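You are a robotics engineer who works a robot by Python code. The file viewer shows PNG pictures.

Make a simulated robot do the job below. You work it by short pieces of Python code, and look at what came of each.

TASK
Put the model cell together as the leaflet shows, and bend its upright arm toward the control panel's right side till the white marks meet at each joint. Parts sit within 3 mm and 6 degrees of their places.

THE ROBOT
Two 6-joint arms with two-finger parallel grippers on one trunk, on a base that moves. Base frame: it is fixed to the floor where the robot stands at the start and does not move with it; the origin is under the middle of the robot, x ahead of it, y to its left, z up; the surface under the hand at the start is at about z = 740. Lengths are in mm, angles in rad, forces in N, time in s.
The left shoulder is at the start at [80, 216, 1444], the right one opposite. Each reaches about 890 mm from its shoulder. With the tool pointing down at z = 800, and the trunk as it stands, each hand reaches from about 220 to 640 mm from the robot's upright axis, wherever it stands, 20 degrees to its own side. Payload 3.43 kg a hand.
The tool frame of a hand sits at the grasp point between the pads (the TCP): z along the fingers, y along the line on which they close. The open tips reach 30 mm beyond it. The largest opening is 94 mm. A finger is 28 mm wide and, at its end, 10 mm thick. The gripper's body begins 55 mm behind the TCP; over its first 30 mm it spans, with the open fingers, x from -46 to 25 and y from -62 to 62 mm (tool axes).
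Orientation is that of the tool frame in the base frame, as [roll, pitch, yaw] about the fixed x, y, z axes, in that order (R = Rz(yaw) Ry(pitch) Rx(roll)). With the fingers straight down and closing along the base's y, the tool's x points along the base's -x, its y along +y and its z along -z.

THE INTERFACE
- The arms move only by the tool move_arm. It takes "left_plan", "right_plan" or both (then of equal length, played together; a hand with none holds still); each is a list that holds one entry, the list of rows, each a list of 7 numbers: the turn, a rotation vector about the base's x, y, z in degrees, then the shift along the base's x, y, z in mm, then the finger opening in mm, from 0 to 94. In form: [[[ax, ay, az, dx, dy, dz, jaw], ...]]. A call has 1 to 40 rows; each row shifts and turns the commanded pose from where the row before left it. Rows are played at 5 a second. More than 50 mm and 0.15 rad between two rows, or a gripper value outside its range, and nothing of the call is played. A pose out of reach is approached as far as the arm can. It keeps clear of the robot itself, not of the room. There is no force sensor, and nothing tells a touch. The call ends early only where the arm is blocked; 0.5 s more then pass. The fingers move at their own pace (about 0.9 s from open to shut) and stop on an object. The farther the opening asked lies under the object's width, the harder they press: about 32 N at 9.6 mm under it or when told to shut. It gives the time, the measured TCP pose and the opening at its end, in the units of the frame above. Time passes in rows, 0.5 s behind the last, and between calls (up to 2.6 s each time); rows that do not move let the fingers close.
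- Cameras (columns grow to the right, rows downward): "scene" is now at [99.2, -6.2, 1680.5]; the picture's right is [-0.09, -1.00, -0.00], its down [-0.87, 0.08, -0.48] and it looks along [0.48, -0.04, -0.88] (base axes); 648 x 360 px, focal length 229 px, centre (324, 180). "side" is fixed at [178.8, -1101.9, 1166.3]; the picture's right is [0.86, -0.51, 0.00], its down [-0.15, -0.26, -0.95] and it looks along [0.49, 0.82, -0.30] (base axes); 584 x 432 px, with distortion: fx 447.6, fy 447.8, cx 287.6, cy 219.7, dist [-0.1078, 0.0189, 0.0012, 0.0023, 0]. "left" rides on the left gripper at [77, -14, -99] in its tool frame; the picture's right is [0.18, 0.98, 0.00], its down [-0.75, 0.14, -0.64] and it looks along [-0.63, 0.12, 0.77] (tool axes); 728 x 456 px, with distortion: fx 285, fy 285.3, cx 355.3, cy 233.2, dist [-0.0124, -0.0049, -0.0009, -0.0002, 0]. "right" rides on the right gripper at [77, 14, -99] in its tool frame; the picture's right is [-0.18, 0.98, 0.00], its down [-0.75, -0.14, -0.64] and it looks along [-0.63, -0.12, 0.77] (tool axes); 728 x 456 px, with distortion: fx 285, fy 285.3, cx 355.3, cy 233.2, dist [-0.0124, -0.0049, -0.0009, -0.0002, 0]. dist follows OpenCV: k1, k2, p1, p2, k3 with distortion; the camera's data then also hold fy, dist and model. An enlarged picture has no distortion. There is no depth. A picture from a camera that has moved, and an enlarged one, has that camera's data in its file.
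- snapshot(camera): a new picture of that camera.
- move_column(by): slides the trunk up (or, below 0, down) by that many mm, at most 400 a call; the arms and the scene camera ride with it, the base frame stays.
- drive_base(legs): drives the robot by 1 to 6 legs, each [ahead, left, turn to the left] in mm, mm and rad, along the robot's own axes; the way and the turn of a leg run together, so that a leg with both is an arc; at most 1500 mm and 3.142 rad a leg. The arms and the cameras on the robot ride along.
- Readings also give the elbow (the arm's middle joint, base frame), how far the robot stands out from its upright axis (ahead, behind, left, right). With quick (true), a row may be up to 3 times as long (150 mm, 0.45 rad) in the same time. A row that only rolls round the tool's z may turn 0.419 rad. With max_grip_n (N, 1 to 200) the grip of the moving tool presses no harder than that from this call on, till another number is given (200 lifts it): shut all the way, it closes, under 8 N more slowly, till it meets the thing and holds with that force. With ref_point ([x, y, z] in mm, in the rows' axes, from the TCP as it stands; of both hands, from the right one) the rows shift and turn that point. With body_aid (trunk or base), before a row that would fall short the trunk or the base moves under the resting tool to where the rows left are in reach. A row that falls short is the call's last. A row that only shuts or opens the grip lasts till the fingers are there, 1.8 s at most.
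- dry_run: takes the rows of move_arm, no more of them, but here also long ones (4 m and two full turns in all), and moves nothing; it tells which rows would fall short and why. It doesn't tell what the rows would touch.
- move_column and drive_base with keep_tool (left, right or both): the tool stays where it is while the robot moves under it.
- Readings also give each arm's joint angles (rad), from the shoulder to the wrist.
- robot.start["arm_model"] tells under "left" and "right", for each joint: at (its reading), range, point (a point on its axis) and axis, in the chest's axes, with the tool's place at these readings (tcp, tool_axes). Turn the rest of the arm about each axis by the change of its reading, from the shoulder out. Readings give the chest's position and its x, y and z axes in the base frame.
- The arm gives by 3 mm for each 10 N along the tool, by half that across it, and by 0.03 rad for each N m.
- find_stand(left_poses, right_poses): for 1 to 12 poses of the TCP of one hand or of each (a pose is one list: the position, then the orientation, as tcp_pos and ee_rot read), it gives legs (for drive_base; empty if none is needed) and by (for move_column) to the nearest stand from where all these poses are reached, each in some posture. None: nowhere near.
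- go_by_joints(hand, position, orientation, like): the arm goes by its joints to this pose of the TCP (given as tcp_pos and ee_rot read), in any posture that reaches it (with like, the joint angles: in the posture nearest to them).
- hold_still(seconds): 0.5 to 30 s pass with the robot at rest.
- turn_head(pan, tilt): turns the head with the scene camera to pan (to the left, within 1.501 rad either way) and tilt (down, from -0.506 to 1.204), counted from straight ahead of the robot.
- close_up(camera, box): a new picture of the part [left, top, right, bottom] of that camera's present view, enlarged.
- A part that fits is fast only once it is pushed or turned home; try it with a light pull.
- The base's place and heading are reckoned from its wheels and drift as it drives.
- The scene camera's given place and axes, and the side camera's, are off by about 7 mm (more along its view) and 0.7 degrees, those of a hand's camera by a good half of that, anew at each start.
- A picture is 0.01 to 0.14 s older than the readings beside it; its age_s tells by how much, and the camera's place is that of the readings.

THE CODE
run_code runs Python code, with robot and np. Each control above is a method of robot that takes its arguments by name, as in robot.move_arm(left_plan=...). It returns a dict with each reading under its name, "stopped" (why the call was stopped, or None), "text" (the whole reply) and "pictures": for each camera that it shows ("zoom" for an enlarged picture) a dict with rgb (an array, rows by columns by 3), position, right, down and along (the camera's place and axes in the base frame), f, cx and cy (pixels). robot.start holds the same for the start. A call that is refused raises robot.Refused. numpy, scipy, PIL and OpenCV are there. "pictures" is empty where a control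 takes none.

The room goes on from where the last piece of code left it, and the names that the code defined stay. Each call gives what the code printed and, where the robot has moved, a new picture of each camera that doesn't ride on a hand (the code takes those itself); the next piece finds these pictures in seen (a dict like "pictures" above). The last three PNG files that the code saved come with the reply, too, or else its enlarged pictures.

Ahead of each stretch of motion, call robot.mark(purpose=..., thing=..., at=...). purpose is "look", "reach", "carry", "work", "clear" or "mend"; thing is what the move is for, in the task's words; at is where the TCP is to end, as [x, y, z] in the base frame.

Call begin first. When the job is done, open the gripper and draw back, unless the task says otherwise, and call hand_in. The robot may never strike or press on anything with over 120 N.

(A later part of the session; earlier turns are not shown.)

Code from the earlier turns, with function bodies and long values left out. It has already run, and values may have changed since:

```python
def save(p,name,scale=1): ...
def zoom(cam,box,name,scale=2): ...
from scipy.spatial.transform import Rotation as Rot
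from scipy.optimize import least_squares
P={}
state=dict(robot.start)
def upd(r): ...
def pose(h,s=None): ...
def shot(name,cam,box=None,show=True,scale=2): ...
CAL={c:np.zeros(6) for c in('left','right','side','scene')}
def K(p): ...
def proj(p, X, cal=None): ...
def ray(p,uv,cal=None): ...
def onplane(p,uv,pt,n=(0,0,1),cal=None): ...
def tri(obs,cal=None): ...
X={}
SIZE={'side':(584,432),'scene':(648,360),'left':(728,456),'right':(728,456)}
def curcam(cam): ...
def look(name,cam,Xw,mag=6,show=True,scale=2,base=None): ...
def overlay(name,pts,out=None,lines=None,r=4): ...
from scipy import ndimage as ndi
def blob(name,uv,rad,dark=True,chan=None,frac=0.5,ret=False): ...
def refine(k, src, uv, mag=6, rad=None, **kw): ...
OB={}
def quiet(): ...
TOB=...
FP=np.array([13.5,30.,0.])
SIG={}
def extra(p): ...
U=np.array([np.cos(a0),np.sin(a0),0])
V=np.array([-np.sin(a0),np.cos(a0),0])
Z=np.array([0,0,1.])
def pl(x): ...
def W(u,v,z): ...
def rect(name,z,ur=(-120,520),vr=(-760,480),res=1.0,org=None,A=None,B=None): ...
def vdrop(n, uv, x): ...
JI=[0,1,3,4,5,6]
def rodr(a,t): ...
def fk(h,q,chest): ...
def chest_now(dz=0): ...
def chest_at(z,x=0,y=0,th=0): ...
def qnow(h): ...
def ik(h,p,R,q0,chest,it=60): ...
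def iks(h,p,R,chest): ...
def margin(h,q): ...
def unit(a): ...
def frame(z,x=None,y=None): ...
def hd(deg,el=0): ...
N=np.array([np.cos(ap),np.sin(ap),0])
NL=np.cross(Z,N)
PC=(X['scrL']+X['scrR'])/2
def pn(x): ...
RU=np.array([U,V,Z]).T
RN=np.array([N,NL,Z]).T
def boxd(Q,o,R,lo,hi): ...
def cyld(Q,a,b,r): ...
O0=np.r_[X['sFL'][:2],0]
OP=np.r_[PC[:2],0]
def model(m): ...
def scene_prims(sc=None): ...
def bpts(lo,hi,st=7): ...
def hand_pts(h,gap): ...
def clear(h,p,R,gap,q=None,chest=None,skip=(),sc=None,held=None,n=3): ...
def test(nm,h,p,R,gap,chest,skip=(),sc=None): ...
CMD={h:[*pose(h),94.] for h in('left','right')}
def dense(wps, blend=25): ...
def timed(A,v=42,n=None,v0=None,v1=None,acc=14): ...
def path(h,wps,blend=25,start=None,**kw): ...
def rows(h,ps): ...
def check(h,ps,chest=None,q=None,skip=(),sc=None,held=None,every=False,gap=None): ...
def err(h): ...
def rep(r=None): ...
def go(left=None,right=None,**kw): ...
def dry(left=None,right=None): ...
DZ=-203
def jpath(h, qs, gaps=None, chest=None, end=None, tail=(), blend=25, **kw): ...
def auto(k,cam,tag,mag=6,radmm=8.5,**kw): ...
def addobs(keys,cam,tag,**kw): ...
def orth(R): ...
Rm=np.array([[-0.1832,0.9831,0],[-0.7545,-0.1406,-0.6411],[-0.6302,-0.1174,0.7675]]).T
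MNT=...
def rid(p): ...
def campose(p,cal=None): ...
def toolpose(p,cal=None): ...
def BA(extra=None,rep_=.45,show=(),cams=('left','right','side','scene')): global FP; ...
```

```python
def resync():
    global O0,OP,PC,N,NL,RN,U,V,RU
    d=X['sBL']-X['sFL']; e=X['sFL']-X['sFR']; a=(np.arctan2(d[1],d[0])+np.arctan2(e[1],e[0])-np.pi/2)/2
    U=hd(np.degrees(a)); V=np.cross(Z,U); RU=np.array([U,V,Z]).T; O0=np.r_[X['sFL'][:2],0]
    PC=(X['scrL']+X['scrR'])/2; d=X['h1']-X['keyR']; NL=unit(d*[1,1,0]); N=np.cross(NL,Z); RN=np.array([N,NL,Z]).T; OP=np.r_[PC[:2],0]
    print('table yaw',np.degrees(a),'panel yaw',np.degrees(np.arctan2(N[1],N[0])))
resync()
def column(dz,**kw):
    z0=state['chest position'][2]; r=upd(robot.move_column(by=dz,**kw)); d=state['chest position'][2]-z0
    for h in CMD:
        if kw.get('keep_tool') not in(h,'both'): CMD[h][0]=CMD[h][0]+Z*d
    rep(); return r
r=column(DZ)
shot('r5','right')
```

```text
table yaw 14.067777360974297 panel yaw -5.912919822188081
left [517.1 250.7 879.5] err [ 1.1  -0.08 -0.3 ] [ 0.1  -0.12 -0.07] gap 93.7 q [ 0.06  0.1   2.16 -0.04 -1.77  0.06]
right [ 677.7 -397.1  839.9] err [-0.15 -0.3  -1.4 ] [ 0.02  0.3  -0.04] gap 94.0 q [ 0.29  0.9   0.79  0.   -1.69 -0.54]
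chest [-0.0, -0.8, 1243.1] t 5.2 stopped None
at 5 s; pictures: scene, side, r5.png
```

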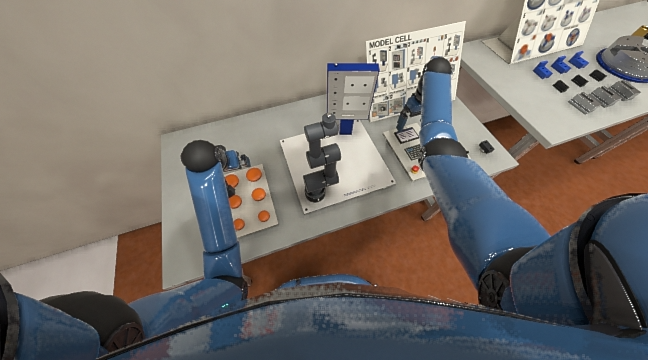

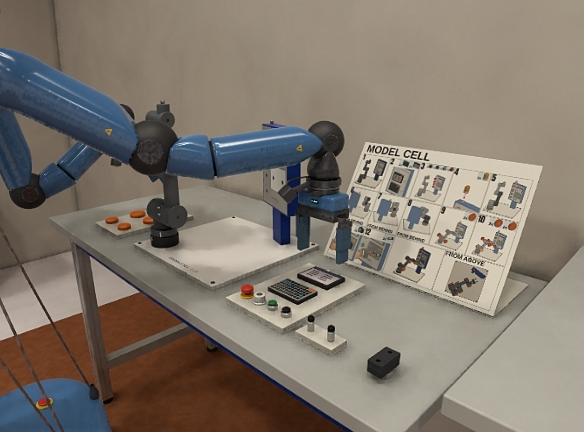

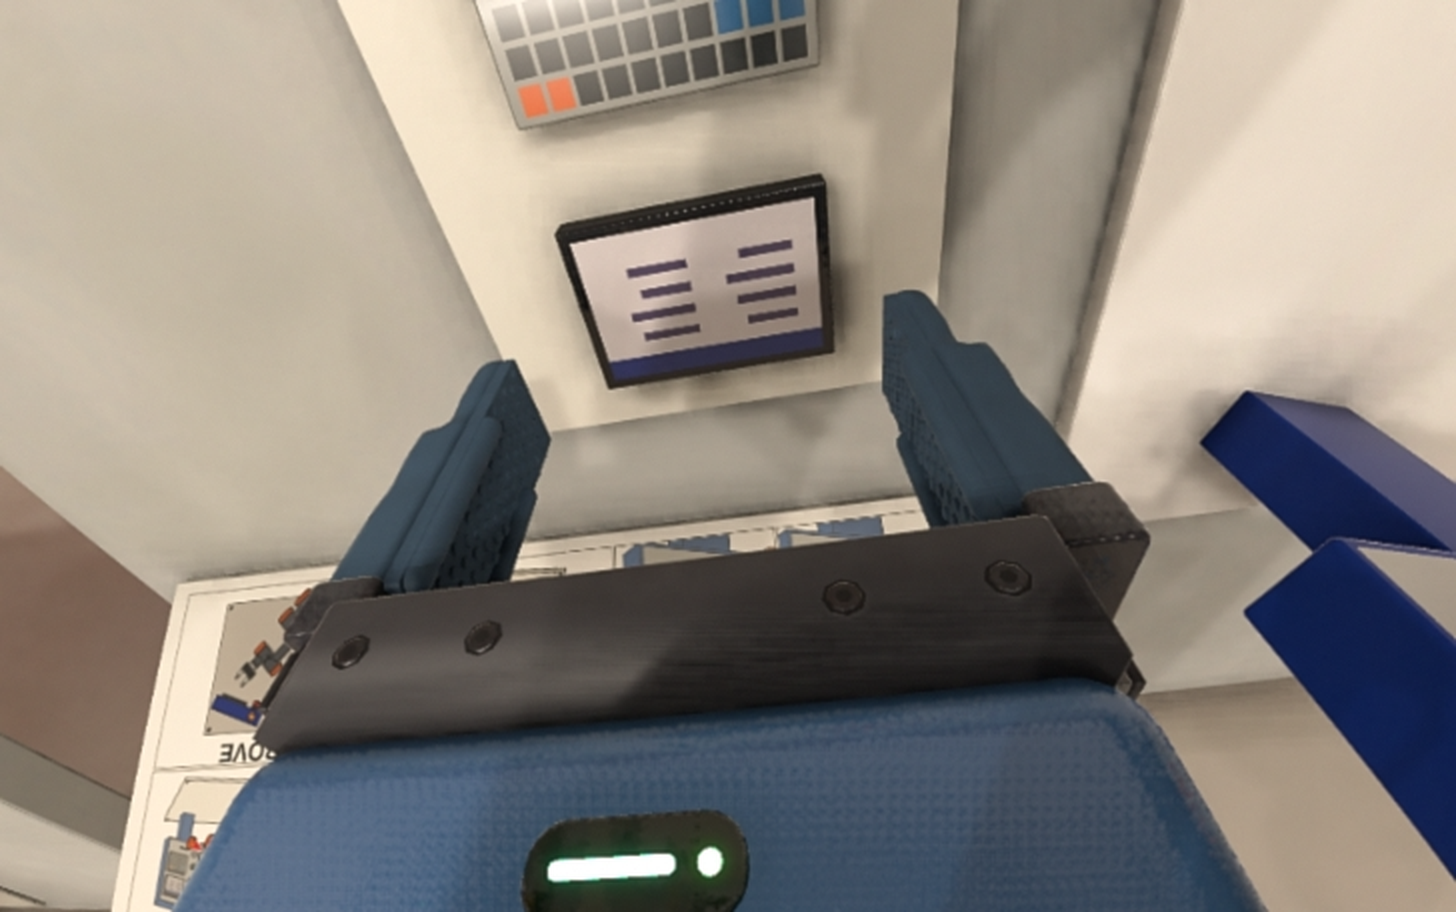

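```python
def edgeline(name,a,b,w=8,sign=0,chan=None,t0=.12,t1=.88,n=25):
    p=P[name]; s=p['scale']; g=p['rgb'].astype(float); g=g.mean(2) if chan is None else chan(g); g=ndi.gaussian_filter(g,.8)
    a=np.array(a,float); b=np.array(b,float); d=unit(b-a); nn=np.array([-d[1],d[0]]); o=np.arange(-w,w+.01,.25); pts=[]
    for t in np.linspace(t0,t1,n):
        q=(a+t*(b-a)+o[:,None]*nn)/s-.5; pr=ndi.map_coordinates(g,[q[:,1],q[:,0]],order=3,mode='nearest'); gr=np.gradient(pr); gr=np.abs(gr) if sign==0 else gr*sign
        i=np.argmax(gr); lo,hi=max(0,i-8),i+9; ww=np.maximum(gr[lo:hi]-.5*gr[i],0); pts.append((t,(o[lo:hi]*ww).sum()/max(ww.sum(),1e-9)))
    pts=np.array(pts); f=least_squares(lambda c:c[0]+c[1]*(pts[:,0]-.5)-pts[:,1],[np.median(pts[:,1]),0],loss='cauchy',f_scale=.5).x
    return a+nn*(f[0]-f[1]/2),b+nn*(f[0]+f[1]/2)
def isect(l1,l2):
    h=lambda p:np.r_[p,1]; x=np.cross(np.cross(h(l1[0]),h(l1[1])),np.cross(h(l2[0]),h(l2[1]))); return x[:2]/x[2]
def quad(name,cs,**kw):
    ls=[edgeline(name,cs[i],cs[(i+1)%4],**kw) for i in range(4)]; return np.array([isect(ls[i-1],ls[i]) for i in range(4)])
shot('r6','right',[260,70,440,200])
```

```text
at 5 s; pictures: r6.png
```

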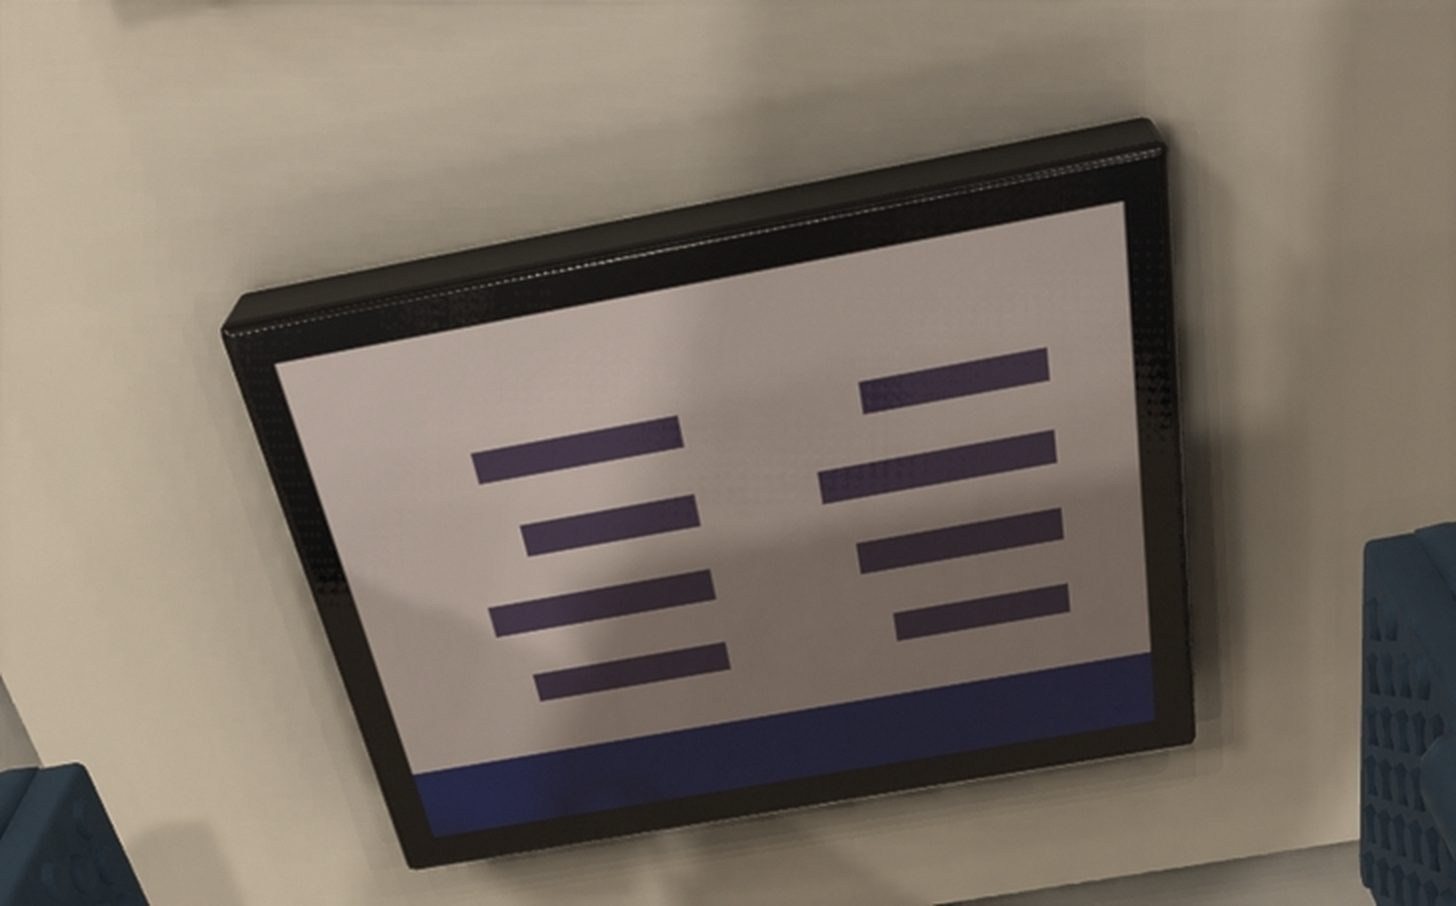

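```python
wk=['wFL','wFR','wBR','wBL']
for k in wk: OB[k]=[]; SIG[k]=.12
for n,cs in{'r6':[(1124,201),(275,364),(414,775),(1150,652)],'r4':[(949,295),(488,395),(553,666),(979,581)],'r2':[(1066,553),(835,634),(884,724),(1104,652)],'s7':[(419,285),(743,420),(903,342),(580,219)]}.items():
    q=quad(n,cs,w=6,chan=lambda g:g[...,0]); print(n,q.ravel())
    for k,uv in zip(wk,q): OB[k].append((n,tuple(uv)))
for k,uv in{'nFL':(1167,148),'nFR':(220,331),'nBR':(411,869),'nBL':(1196,741)}.items(): OB[k].append(('r6',uv))
TOB+=[('r6',(1364,541),'right',1,1),('r6',(1360,886),'right',-1,1),('r6',(83,762),'right',1,-1)]
extra0=extra
def extra(p): return extra0(p)+[(p[k][2]-p['wFL'][2])/.1 for k in wk[1:]]
BA(extra,show=wk); resync()
for k in wk+['nFL','nFR','nBR','nBL','kFL','kFR','kBR','kBL']: print(k,pl(X[k]))
t,R=toolpose(P['r6']); print(t,R,pose('right')[0],CMD['right'][0])
```

```text
r6 [1123.77  201.16  274.38  364.03  412.7   774.71 1150.8   651.91]
r4 [948.59 295.58 487.49 395.31 551.78 666.71 979.38 581.12]
r2 [1066.19  553.22  833.87  635.1   882.22  725.32 1103.56  652.16]
s7 [416.35 287.38 742.83 422.08 902.92 344.47 577.53 217.78]
  nBL s7 [-0.68  0.18]
  kFR r2 [-0.04  0.65]
  kBR r2 [-0.16  0.53]
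  kBL r2 [-0.06  0.47]
  nBR r2 [-0.23  0.48]
  trFR r2 [-0.04  0.52]
  tip r2 -1 1 [-0.03 -0.51]
  tip r6 -1 1 [ 0.04 -1.06]
left [-2.56  2.48  8.76] [-0.09  0.26  0.04]
right [ 1.76  0.96 -3.1 ] [-0.26  0.18 -0.02]
side [2.7  2.78 7.17] [-0.35 -0.17  0.18]
scene [ 1.85 -3.43  3.22] [0.42 0.13 0.42]
left [0.03 0.05 0.01] [ 0.01 -0.    0.01]
left [-0.09 -0.05 -0.32] [0.02 0.03 0.  ]
right [-0.29 -0.48  0.02] [-0.04  0.01  0.02]
right [0.4  0.51 0.43] [ 0.03 -0.04  0.02]
right [-0.06  0.02  0.05] [ 0.05  0.   -0.1 ]
FP [13.65 30.01  0.39] cost 22.87244976583416
wFL [ 644.41 -366.47  761.68]
wFR [ 662.86 -439.81  761.7 ]
wBR [ 703.87 -429.47  761.69]
wBL [ 685.41 -356.17  761.67]
table yaw 14.047220124458441 panel yaw -5.930462652738349
wFL [ 143.55 -439.45  761.68]
wFR [ 143.65 -515.07  761.7 ]
wBR [ 185.94 -515.    761.69]
wBL [ 185.83 -439.41  761.67]
nFL [ 140.17 -435.57  761.  ]
nFR [ 140.22 -518.92  761.82]
nBR [ 197.32 -518.64  761.02]
nBL [ 197.17 -435.54  760.98]
kFL [  56.   -435.71  761.07]
kFR [  55.84 -518.74  761.18]
kBR [ 111.45 -518.81  761.16]
kBL [ 111.3  -435.72  761.4 ]
[ 678.44 -397.32  839.64] [[-0.97 -0.25 -0.  ]
 [-0.25  0.97  0.  ]
 [ 0.    0.   -1.  ]] [ 677.7 -397.1  839.9] [ 677.85 -396.8   841.3 ]
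at 5 s; pictures: none, as the robot has not moved
```

```python
def truepose(h):
    p=curcam(h); t,R=toolpose(p); t2,R2=pose(h)
    return .6*t+.4*t2, Rot.from_matrix([R,R2]).mean().as_matrix()
def anchor(h,rot=True):
    t,R=truepose(h); print('anchor',h,t-CMD[h][0],np.degrees(Rot.from_matrix(R@CMD[h][1].T).as_rotvec())); CMD[h][0]=t
    if rot: CMD[h][1]=R
def grip(ps,g,wait=0): p,R,_=ps[-1]; return ps+[(p,R,float(g))]*(1+wait)
anchor('right'); anchor('left')
Rv=frame(-Z,x=-U)
ps=path('right',[(W(168.7,-477.2,783.7),Rv,94)],v=25,acc=8)
check('right',ps,skip=('screen',))
go(right=grip(ps,72))
print(truepose('right')[0],pl(truepose('right')[0]))
shot('r7','right',[230,110,490,280])
```

```text
anchor right [ 0.29 -0.43 -1.56] [0.03 0.22 0.01]
anchor left [ 0.34 -0.51  0.23] [ 0.09 -0.16 -0.1 ]
right 5 rows; ik err 0.0 margin 0.34 max dq 0.07 q end [ 0.29  0.93  0.55  0.   -1.47 -0.54] [(1.7, 4, ('fing', 'btray')), (13.7, 4, ('fing', 'table')), (44.0, 3, ('fing', 'keypad')), (82.3, 4, ('fing', 'plate'))]
left [516.4 249.6 878.3] err [ 0.07 -0.66 -1.73] [0.01 0.04 0.03] gap 93.7 q [ 0.06  0.1   2.16 -0.04 -1.77  0.06]
right [ 677.9 -397.2  783.3] err [-0.07 -0.22 -0.4 ] [0.01 0.06 0.14] gap 83.0 q [ 0.29  0.92  0.56  0.   -1.48 -0.54]
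chest [0.3, -0.8, 1243.0] t 7.3 stopped None
[ 678.24 -396.83  783.36] [ 169.01 -477.12  783.36]
at 7 s; pictures: scene, side, r7.png
```

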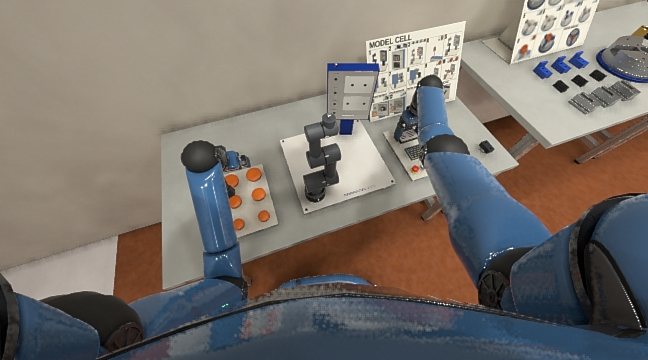

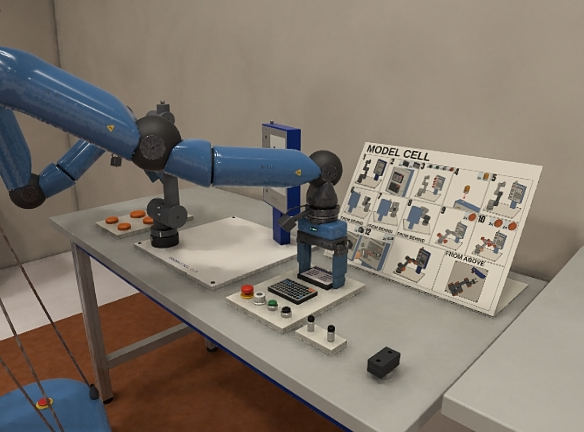

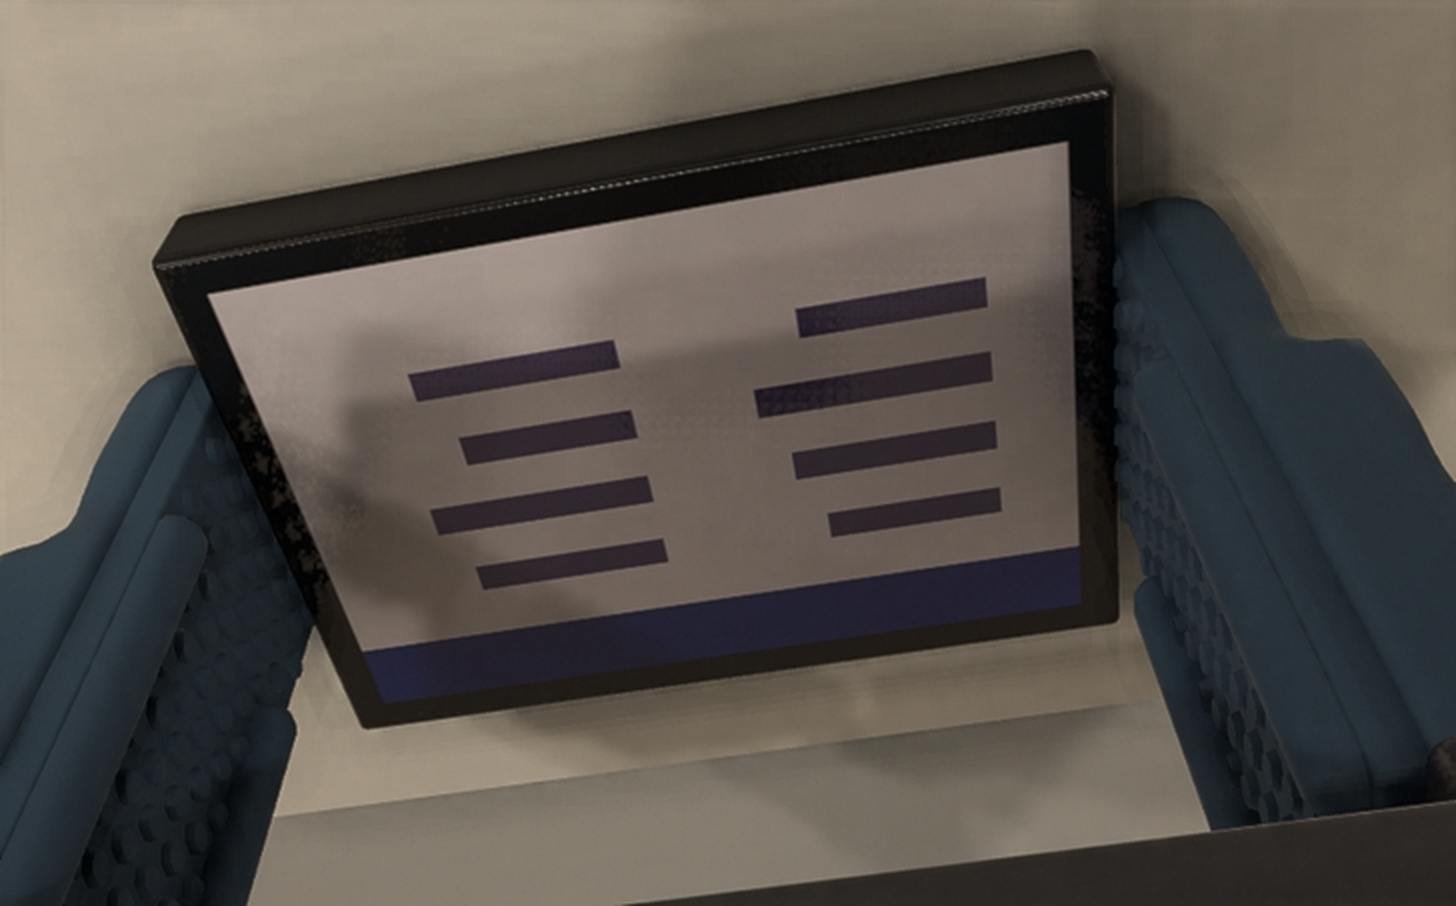

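```python
def pnp(name,obj,uvs,guess=None):
    # pose of an object (points obj in its own frame) in the tool frame of this picture
    p=P[name]; t,R=toolpose(p); g=guess or (np.array([0,0,31.]),np.eye(3))
    def f(x): Ro=Rot.from_rotvec(x[3:]).as_matrix()@g[1]; return (proj(p,t+(g[0]+x[:3]+obj@Ro.T)@R.T)-uvs).ravel()
    s=least_squares(f,np.zeros(6),x_scale=[1,1,1,.01,.01,.01]); print('pnp',g[0]+s.x[:3],np.degrees(s.x[3:]),'res px',np.abs(s.fun).max().round(1))
    return g[0]+s.x[:3],Rot.from_rotvec(s.x[3:]).as_matrix()@g[1]
SCRC=W(168.7,-477.24,752.5)
OBJS=np.array([(X[k]-SCRC)@Rv for k in wk]); print(OBJS)
q=quad('r7',[(1068,142),(207,294),(363,652),(1079,546)],w=6,chan=lambda g:g[...,0]); HP=pnp('r7',OBJS,q)
Rh=frame(N,x=-Z); held=bpts((-28.5,-41.5,22),(28.5,41.5,31),8); held=np.vstack([held,[[0,20,41],[0,-20,41]]])
p0=CMD['right'][0]; pre=PC-56*N
mid=(p0+Z*85-U*35,rodr(V,-.2)@Rv,72)
ps=path('right',[(p0+Z*24,Rv,72),mid,(PC-95*N-55*NL-25*Z,Rot.from_rotvec(.82*Rot.from_matrix(Rh@Rv.T).as_rotvec()).as_matrix()@Rv,72),(PC-80*N,Rh,72),(pre,Rh,72)],blend=14,v=40)
check('right',ps,skip=('screen',),held=held,gap=83,every=True)
```

```text
[[ 25.15  37.79  -9.18]
 [ 25.05 -37.83  -9.2 ]
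 [-17.24 -37.76  -9.19]
 [-17.13  37.83  -9.17]]
pnp [-0.48 -0.06 31.  ] [-0.01  0.25  0.03] res px 0.0
0 [ 677.97 -396.98  797.97] [ 0.29  0.91  0.63  0.   -1.54 -0.54] 0.0 [(5.0, 'held', 'btray'), (16.0, 'fing', 'btray')]
1 [ 669.66 -399.06  822.62] [ 0.31  0.82  0.89  0.03 -1.66 -0.55] 0.0 [(29.7, 'held', 'btray'), (36.3, 'held', 'keypad')]
2 [ 651.7  -403.56  854.89] [ 0.35  0.7   1.19  0.09 -1.77 -0.57] 0.0 [(58.8, 'held', 'keypad'), (62.4, 'held', 'btray')]
3 [ 641.39 -393.99  874.92] [ 0.35  0.62  1.4   0.14 -1.79 -0.54] 0.0 [(75.8, 'held', 'keypad'), (83.0, 'fing', 'keypad')]
4 [ 636.88 -374.25  885.61] [ 0.34  0.53  1.56  0.17 -1.75 -0.48] 0.0 [(84.9, 'held', 'keypad'), (93.0, 'held', 'btray')]
5 [ 632.37 -354.51  896.29] [ 0.31  0.45  1.7   0.19 -1.68 -0.43] 0.0 [(84.4, 'held', 'panel'), (84.7, 'fing', 'panel')]
6 [ 627.86 -334.78  906.98] [ 0.28  0.38  1.81  0.2  -1.61 -0.38] 0.0 [(68.0, 'held', 'panel'), (69.7, 'fing', 'panel')]
7 [ 623.35 -315.04  917.67] [ 0.25  0.31  1.91  0.19 -1.51 -0.32] 0.0 [(53.8, 'held', 'panel'), (57.8, 'fing', 'panel')]
8 [ 618.84 -295.3   928.35] [ 0.21  0.23  1.99  0.17 -1.4  -0.27] 0.0 [(44.0, 'held', 'panel'), (51.1, 'fing', 'panel')]
9 [ 614.33 -275.56  939.04] [ 0.16  0.17  2.06  0.14 -1.27 -0.21] 0.0 [(41.8, 'held', 'panel'), (51.0, 'fing', 'panel')]
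10 [ 609.82 -255.82  949.72] [ 0.1   0.1   2.11  0.08 -1.14 -0.14] 0.0 [(45.6, 'held', 'panel'), (54.8, 'fing', 'panel')]
11 [ 605.31 -236.09  960.41] [ 0.03  0.05  2.14 -0.01 -0.99 -0.05] 0.0 [(51.2, 'held', 'panel'), (59.9, 'fing', 'panel')]
12 [ 603.17 -215.95  971.03] [-0.04  0.01  2.14 -0.13 -0.85  0.07] 0.0 [(55.1, 'held', 'panel'), (63.2, 'fing', 'panel')]
13 [ 611.19 -194.11  981.35] [-0.12  0.01  2.1  -0.3  -0.71  0.23] 0.0 [(46.8, 'held', 'panel'), (56.9, 'fing', 'panel')]
14 [ 619.23 -173.5   991.05] [-0.18  0.02  2.04 -0.52 -0.6   0.44] 0.0 [(37.1, 'flange', 'mel'), (37.9, 'wrist', 'mel')]
15 [ 633.88 -167.29  994.54] [-0.2   0.06  1.99 -0.6  -0.55  0.53] 0.0 [(24.0, 'wrist', 'mel'), (27.1, 'held', 'panel')]
16 [ 645.93 -168.54  994.54] [-0.19  0.09  1.95 -0.59 -0.54  0.52] 0.0 [(15.0, 'held', 'panel'), (21.9, 'wrist', 'mel')]
right 17 rows; ik err 0.0 margin 0.22 max dq 0.31 q end [-0.19  0.09  1.95 -0.59 -0.54  0.52] [(5.0, 0, ('held', 'btray')), (15.0, 16, ('held', 'panel')), (16.0, 0, ('fing', 'btray')), (17.0, 0, ('held', 'table'))]
at 7 s; pictures: none, as the robot has not moved
```

```python
robot.mark(purpose='carry',thing='screen',at=(PC-31*N).tolist())
go(right=ps)
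shot('r8','right'); look('s11','side',PC-20*N,5)
```

```text
left [516.5 249.5 878.2] err [ 0.17 -0.76 -1.83] [0.01 0.04 0.03] gap 93.7 q [ 0.06  0.1   2.16 -0.04 -1.77  0.06]
right [ 646.4 -168.7  994.3] err [ 0.47 -0.16 -0.24] [-0.17 -0.28  0.43] gap 82.6 q [-0.18  0.08  1.95 -0.58 -0.53  0.51]
chest [0.4, -0.9, 1243.0] t 11.2 stopped None
at 11 s; pictures: scene, side, r8.png, s11.png
```

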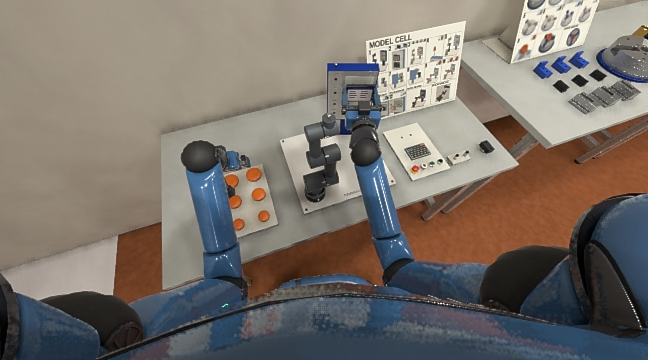

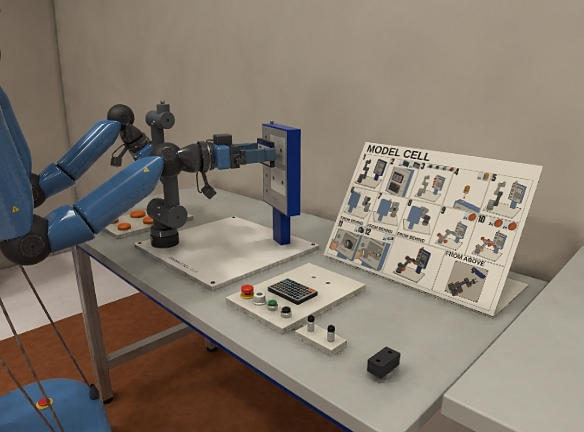

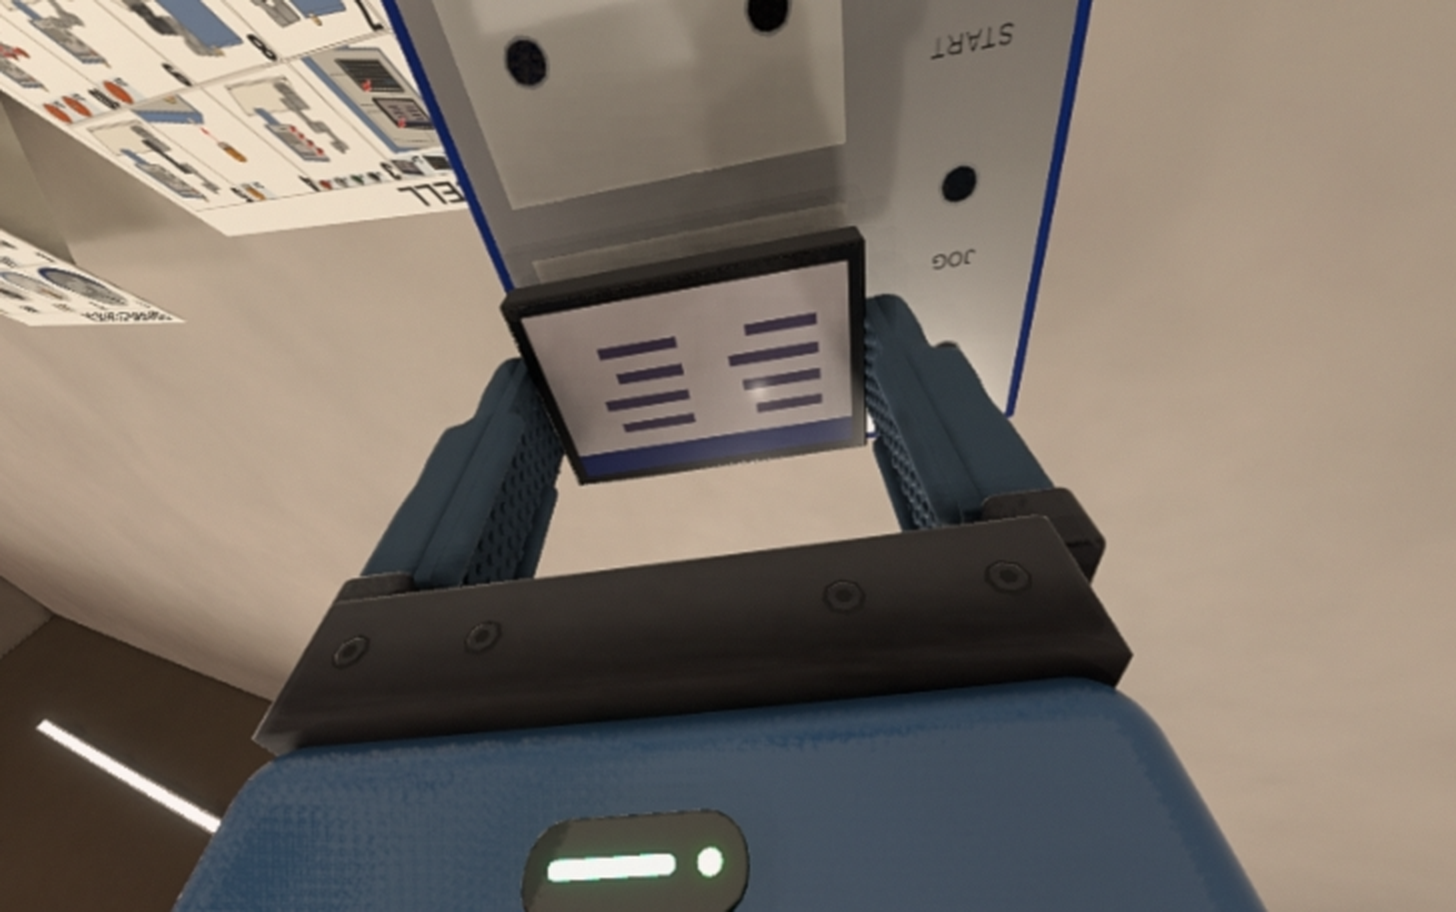

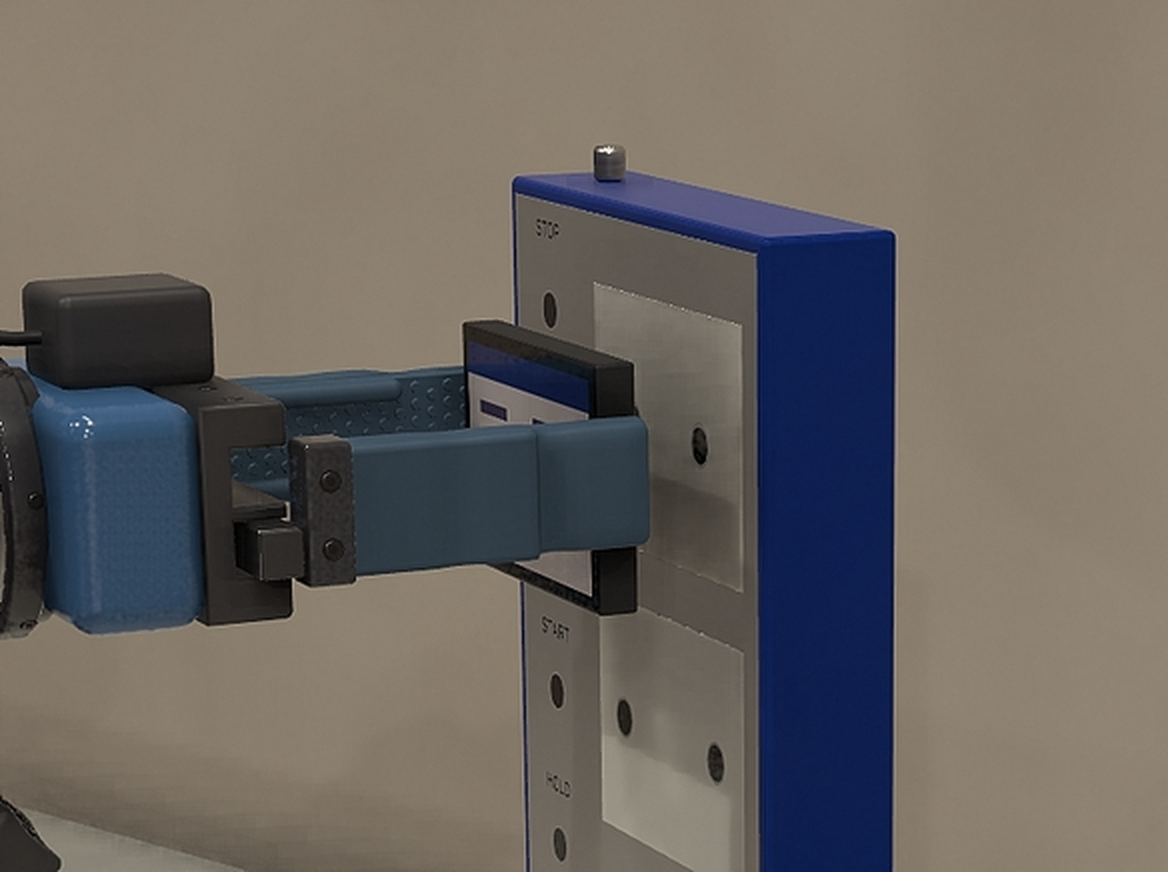

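```python
addobs(['keyR','h2'],'right','r8',radmm=7)
shot('r9','right',[230,110,490,280],show=False)
q=quad('r9',[(1068,142),(207,294),(363,652),(1079,546)],w=8,chan=lambda g:g[...,0]); HP=pnp('r9',OBJS,q)
X['t1']=W(168.7,-457.2,752.3); X['t2']=W(168.7,-497.2,752.3)
for k in('t1','t2'):
    o=[auto(k,'side','s11'),auto(k,'scene','c11')]; print(pl(tri(o)[0]),tri(o)[1],pl(onplane(*o[0],752.4)))
shot('r10','right',[230,0,500,150])
```

```text
r8_keyR off mm [2.02 3.33] dia [ 8.7  11.18]
r8_h2 off mm [0.52 3.04] dia [ 7.96 10.63]
pnp [-0.18 -0.08 31.56] [0.18 0.93 0.14] res px 1.2
s11_t1 off mm [-0.1   0.74] dia [3.82 9.42]
c11_t1 off mm [0.42 0.78] dia [6.64 9.35]
[ 168.11 -457.55  751.74] [0.07 0.07] [ 167.19 -458.44  752.4 ]
s11_t2 off mm [-0.02  0.76] dia [3.9  9.46]
c11_t2 off mm [0.35 0.73] dia [6.68 9.34]
[ 168.21 -497.55  751.7 ] [0.07 0.07] [ 167.23 -498.43  752.4 ]
at 11 s; pictures: r10.png
```

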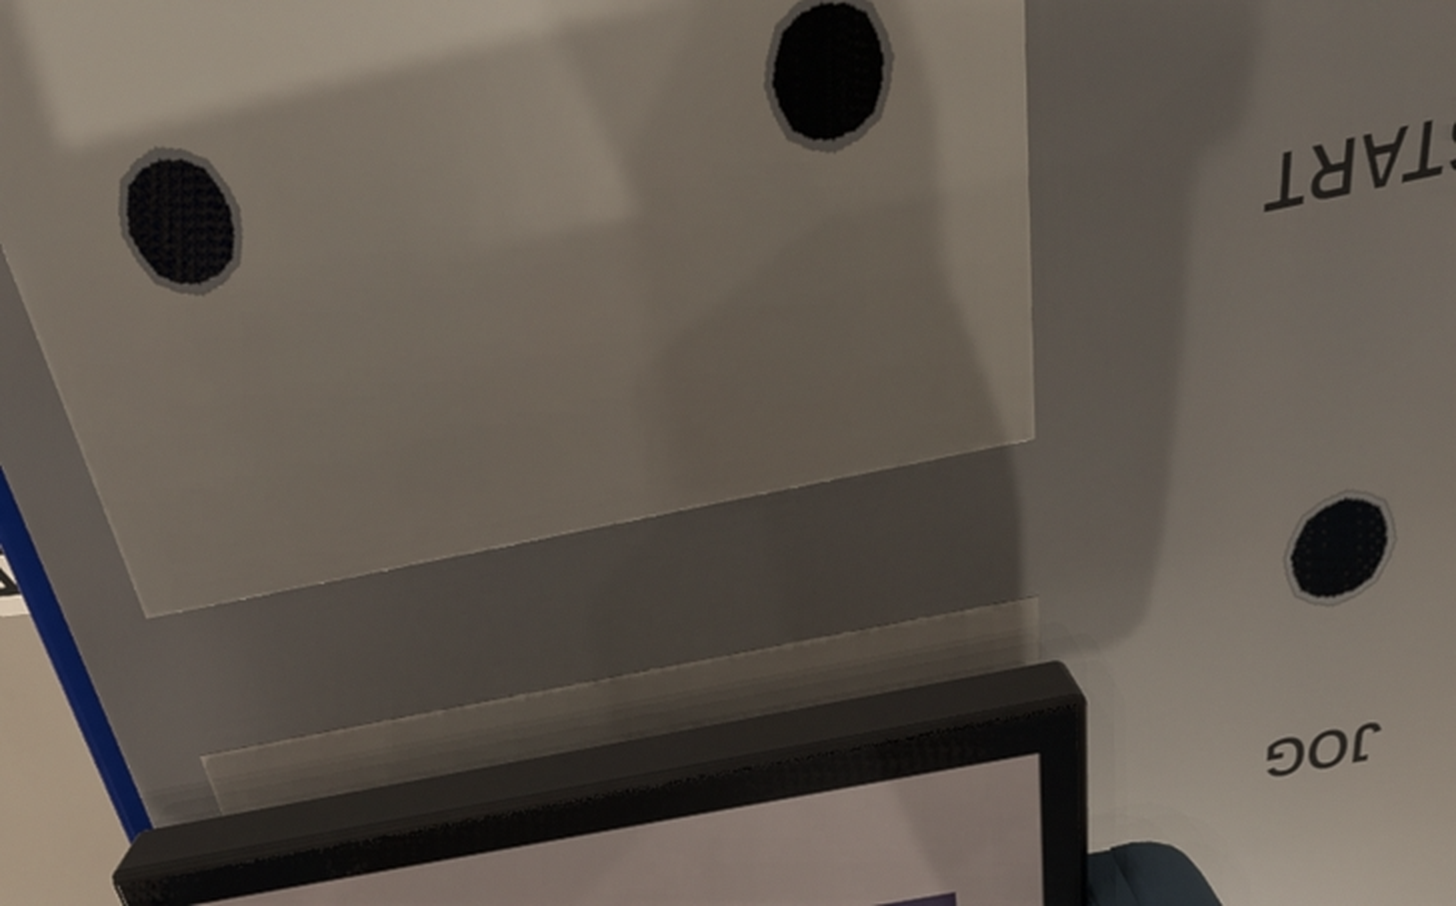

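```python
OB['keyL'].append(('r10',tuple(blob('r10',(828,72),70))))
print(blob('r10',(180,222),90,ret=True),blob('r10',(1340,548),80,ret=True))
OB['keyL'][-1]=('r10',(828.5,71.5))
qs=quad('t3',[(704,252),(913,253),(893,352),(696,350)],w=4); qk=quad('t3',[(694,370),(889,371),(875,453),(687,452)],w=4)
for k,uv in zip(['fsTL','fsTR','fsBR','fsBL','fkTL','fkTR','fkBR','fkBL'],np.vstack([qs,qk])): OB[k]=[('t3',tuple(uv))]; X[k]=onplane('t3',uv,PC,N); print(k,pn(X[k])); SIG[k]=.2
for k,uv in{'fkTR':(147,617),'fkTL':(1034,439),'fsBR':(201,757),'fsBL':(1038,597)}.items(): OB[k].append(('r10',uv))
for k,uv in{'fsTL':(594,283),'fsTR':(742,322),'fsBR':(742,591),'fkTR':(743,652),'fkBL':(603,822)}.items(): OB[k].append(('s11',uv))
extra1=extra
def extra(p):
    nl=unit((p['h1']-p['keyR'])*[1,1,0]); n=np.cross(nl,Z)
    return extra1(p)+[(p[k]-p['keyR'])@n/.1 for k in('fsTL','fsTR','fsBR','fsBL','fkTL','fkTR','fkBL','scrL','scrR','keyL')]+[(p['fsBR'][2]-p['fsBL'][2])/.1,(p['fkTR'][2]-p['fkTL'][2])/.1]
BA(extra,show=['scrL','scrR','keyL','keyR','h2','wFL']); resync()
for k in['fsTL','fsTR','fsBR','fsBL','fkTL','fkTR','fkBL','h1','h2','h3','h4','keyL','scrL']: print(k,pn(X[k]))
HP=pnp('r9',OBJS,q); t,R=toolpose(P['r9']); print('tool',t,'screen back centre',pn(t+R@HP[0]),np.degrees(Rot.from_matrix(R@HP[1]@frame(N,x=-Z).T).as_rotvec()))
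cs=[(t+R@(HP[0]+HP[1]@np.array([x,y,z]))) for x,y,z in[(-28.5,41.6,-9),(-28.5,41.6,0),(-28.5,-41.6,0),(-28.5,-41.6,-9),(28.5,-41.6,-9),(28.5,-41.6,0)]]
print(proj(P['s11'],np.array(cs))); overlay('s11',cs,'a')
```

```text
(array([180.53, 221.7 ]), array([102.76, 132.06])) (array([1339.77,  548.23]), array([ 82.49, 110.35]))
fsTL [   0.     44.02 1026.48]
fsTR [   0.    -43.92 1025.93]
fsBR [  0.   -44.01 964.03]
fsBL [ -0.    43.86 963.88]
fkTL [  0.    43.9  950.67]
fkTR [  0.   -43.87 949.71]
fkBR [ -0.   -44.23 889.48]
fkBL [  0.    44.   890.03]
  nBL s7 [-0.66  0.17]
  kFR r2 [-0.04  0.65]
  kBR r2 [-0.17  0.5 ]
  kBL r2 [-0.07  0.46]
  trFR r2 [-0.04  0.55]
  tip r2 -1 1 [-0.04 -0.49]
  tip s2 1 1 [0.49 0.64]
  tip s2 -1 1 [0.3  0.49]
  tip r6 -1 1 [ 0.03 -1.05]
left [-2.66  2.7   7.5 ] [-0.12  0.29  0.01]
right [ 1.65  1.19 -4.49] [-0.29  0.22 -0.03]
side [2.94 2.39 7.23] [-0.3  -0.22  0.15]
scene [ 1.9  -3.97  2.18] [0.39 0.12 0.35]
left [0.11 0.11 0.05] [ 0.01 -0.02  0.02]
left [-0.22  0.05 -0.25] [0.02 0.04 0.01]
right [-0.19 -0.56 -0.07] [-0.04 -0.    0.03]
right [-0.05 -0.63 -0.79] [ 0.02  0.03 -0.04]
right [0.51 0.74 0.49] [ 0.05 -0.05  0.02]
right [-0.    0.13  0.11] [ 0.06  0.   -0.1 ]
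FP [13.76 29.87  0.77] cost 36.4370926478509
scrL [ 703.04 -154.14  995.82]
scrR [ 698.96 -193.86  995.84]
keyL [ 703.83 -146.2   921.03]
keyR [ 698.13 -201.84  921.05]
h2 [ 708.45 -101.48  965.8 ]
wFL [ 643.87 -366.27  763.04]
table yaw 14.114267308511796 panel yaw -5.884167378477706
fsTL [   0.06   43.97 1027.08]
fsTR [   0.01  -43.87 1027.57]
fsBR [ -0.01 -43.87 965.38]
fsBL [ -0.01  43.87 965.33]
fkTL [  0.06  43.85 951.18]
fkTR [  0.01 -43.85 951.15]
fkBL [  0.07  43.84 890.82]
h1 [   0.     72.9  1016.79]
h2 [ -0.03  72.9  965.8 ]
h3 [ -0.02  72.91 918.98]
h4 [ -0.01  72.89 877.93]
keyL [ -0.03  27.95 921.03]
scrL [ -0.    19.97 995.82]
pnp [ 0.48  0.03 30.32] [0.17 0.9  0.1 ] res px 1.2
tool [ 644.19 -168.78  994.  ] screen back centre [-26.72  -0.53 993.69] [ 0.04  0.58 -0.04]
[[463.63 311.55]
 [498.27 309.8 ]
 [631.67 352.44]
 [595.01 354.48]
 [596.57 603.8 ]
 [632.61 600.92]]
at 11 s; pictures: a.png
```

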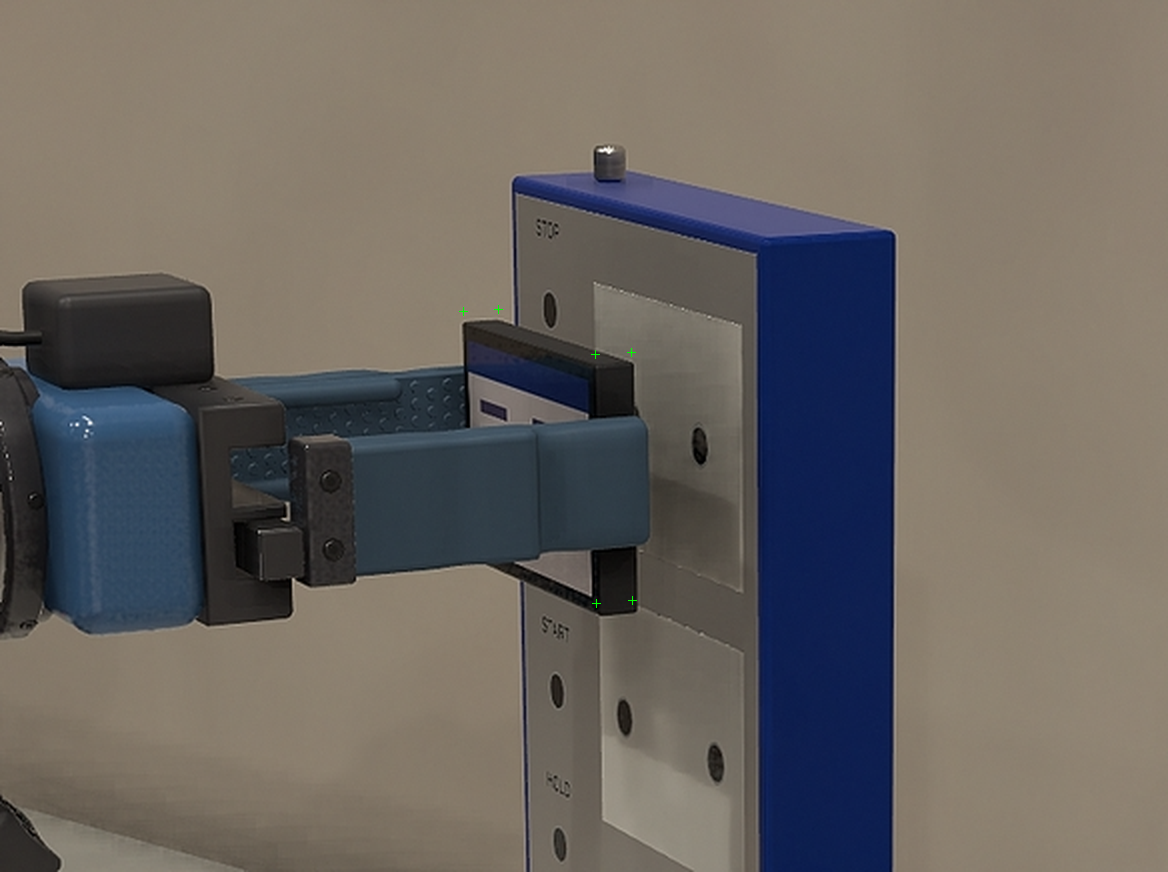

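```python
look('s12','side',PC-20*N,6); overlay('s12',cs+[X['scrR'],X['fsTR'],X['fsBR'],X['keyL']],'s12')
for n in('r8','r8_h2','r9','r10'): print(n,P[n]['position'],np.round(P[n]['along'],4).tolist(),P[n]['age_s'])
print(curcam('right')['position'])
```

```text
r8 [ 547.6 -144.1  917.4] [0.7482, -0.1914, 0.6352] 0.118
r8_h2 [ 547.6 -144.1  917.4] [0.7482, -0.1914, 0.6352] 0.118
r9 [ 547.6 -144.1  917.4] [0.7482, -0.1914, 0.6352] 0.118
r10 [ 547.6 -144.1  917.4] [0.7482, -0.1914, 0.6352] 0.118
[ 547.6 -144.1  917.4]
at 11 s; pictures: s12.png
```

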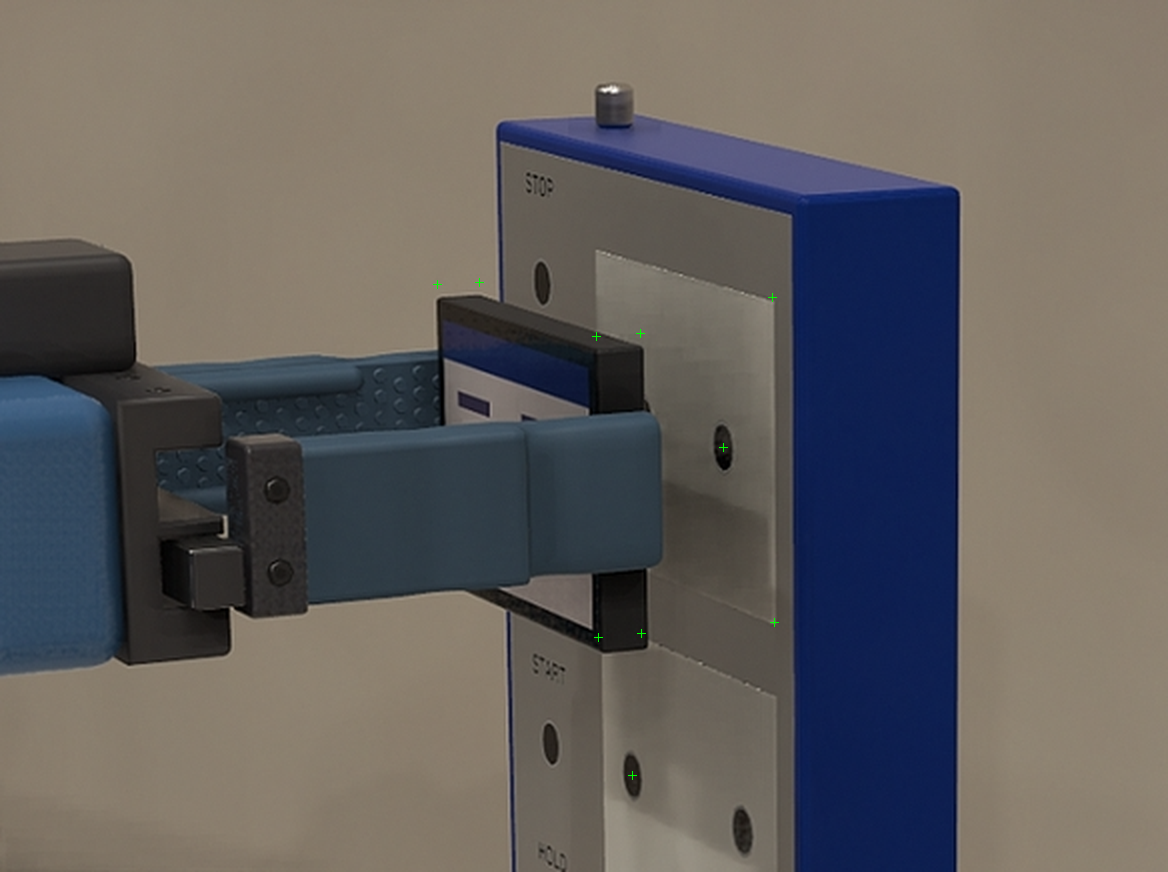

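```python
lm=[(k,n,uv) for k in OB for n,uv in OB[k] if P[n].get('rid')==P['r10']['rid']]; print([(k,n) for k,n,_ in lm])
def nrm(n,uv): p=P[n]; return (np.array(uv)/p['scale']-[p['cx'],p['cy']])/p['f']
c0,R0c=campose(P['r10'])
for k,n,uv in lm:
    Y=(X[k]-c0)@R0c; print(k,n,(Y[:2]/Y[2]-nrm(n,uv))*Y[2])
for fs in(1,1.01,.99):
    def f(x):
        R=Rot.from_rotvec(x[3:]).as_matrix()@R0c; r=[]
        for k,n,uv in lm: Y=(X[k]-c0-x[:3])@R; r+=list((Y[:2]/Y[2]*fs-nrm(n,uv))*Y[2])
        return r
    s=least_squares(f,np.zeros(6)); print(fs,s.x[:3],np.degrees(s.x[3:]),np.abs(s.fun).max())
    c=c0+s.x[:3]; R=Rot.from_rotvec(s.x[3:]).as_matrix()@R0c; Rs=frame(N,x=-Z)
    def g(x):
        Y=(PC+x[:3]+OBJS@(Rot.from_rotvec(x[3:]).as_matrix()@Rs).T-c)@R
        return ((Y[:,:2]/Y[:,2:]*fs-np.array([nrm('r9',a) for a in q]))*Y[:,2:]).ravel()
    s2=least_squares(g,np.r_[-26*N,0,0,0]); print('   screen',pn(PC+s2.x[:3]),np.degrees(s2.x[3:]),np.abs(s2.fun).max())
for n in('r10','r9','r8_h2','r8_keyR'): print(n,P[n]['f'],P[n]['cx'],P[n]['cy'],P[n]['rgb'].shape)
print(q); print('white size',np.linalg.norm(X['wFL']-X['wFR']),np.linalg.norm(X['wFL']-X['wBL']),[pl(X[k]) for k in wk+['nFL','nFR','nBR','nBL']])
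save(P['r9'],'r9.png',2)
```

```text
[('keyL', 'r10'), ('keyR', 'r8_keyR'), ('h2', 'r8_h2'), ('fsBR', 'r10'), ('fsBL', 'r10'), ('fkTL', 'r10'), ('fkTR', 'r10')]
keyL r10 [-0.04 -0.09]
keyR r8_keyR [ 0.07 -0.16]
h2 r8_h2 [-0.05 -0.18]
fsBR r10 [-0.05  0.  ]
fsBL r10 [-0.01  0.14]
fkTL r10 [-0.02  0.09]
fkTR r10 [-0.01  0.06]
1 [ 0.5   0.45 -1.64] [-0.04 -0.58 -0.17] 0.1580732806398632
   screen [-27.15  -0.46 993.37] [ 0.02  0.02 -0.2 ] 0.11517923736320909
1.01 [-0.64  0.6  -2.1 ] [-0.02 -0.43 -0.13] 0.2009685230406176
   screen [-27.01  -0.48 993.44] [ 0.03  0.16 -0.17] 0.07966419024037268
0.99 [ 1.62  0.3  -1.13] [-0.05 -0.72 -0.21] 0.19081746230456734
   screen [-27.28  -0.44 993.31] [ 0.01 -0.1  -0.24] 0.15660179650623762
r10 757.6 337.3 651.1 (453, 728, 3)
r9 757.2 351.2 328.4 (453, 728, 3)
r8_h2 1655.5 -359.5 1088.1 (453, 728, 3)
r8_keyR 1638.6 927.9 1359.1 (453, 728, 3)
[[1067.68  137.75]
 [ 207.78  291.61]
 [ 360.89  645.38]
 [1078.17  540.11]]
white size 75.60282050187294 42.26875189337104 [array([ 143.36, -439.25,  763.04]), array([ 143.41, -514.85,  763.06]), array([ 185.69, -514.79,  763.05]), array([ 185.63, -439.22,  763.03]), array([ 139.99, -435.36,  762.35]), array([ 139.99, -518.7 ,  763.16]), array([ 197.06, -518.43,  762.4 ]), array([ 196.97, -435.36,  762.37])]
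at 11 s; pictures: r9.png
```

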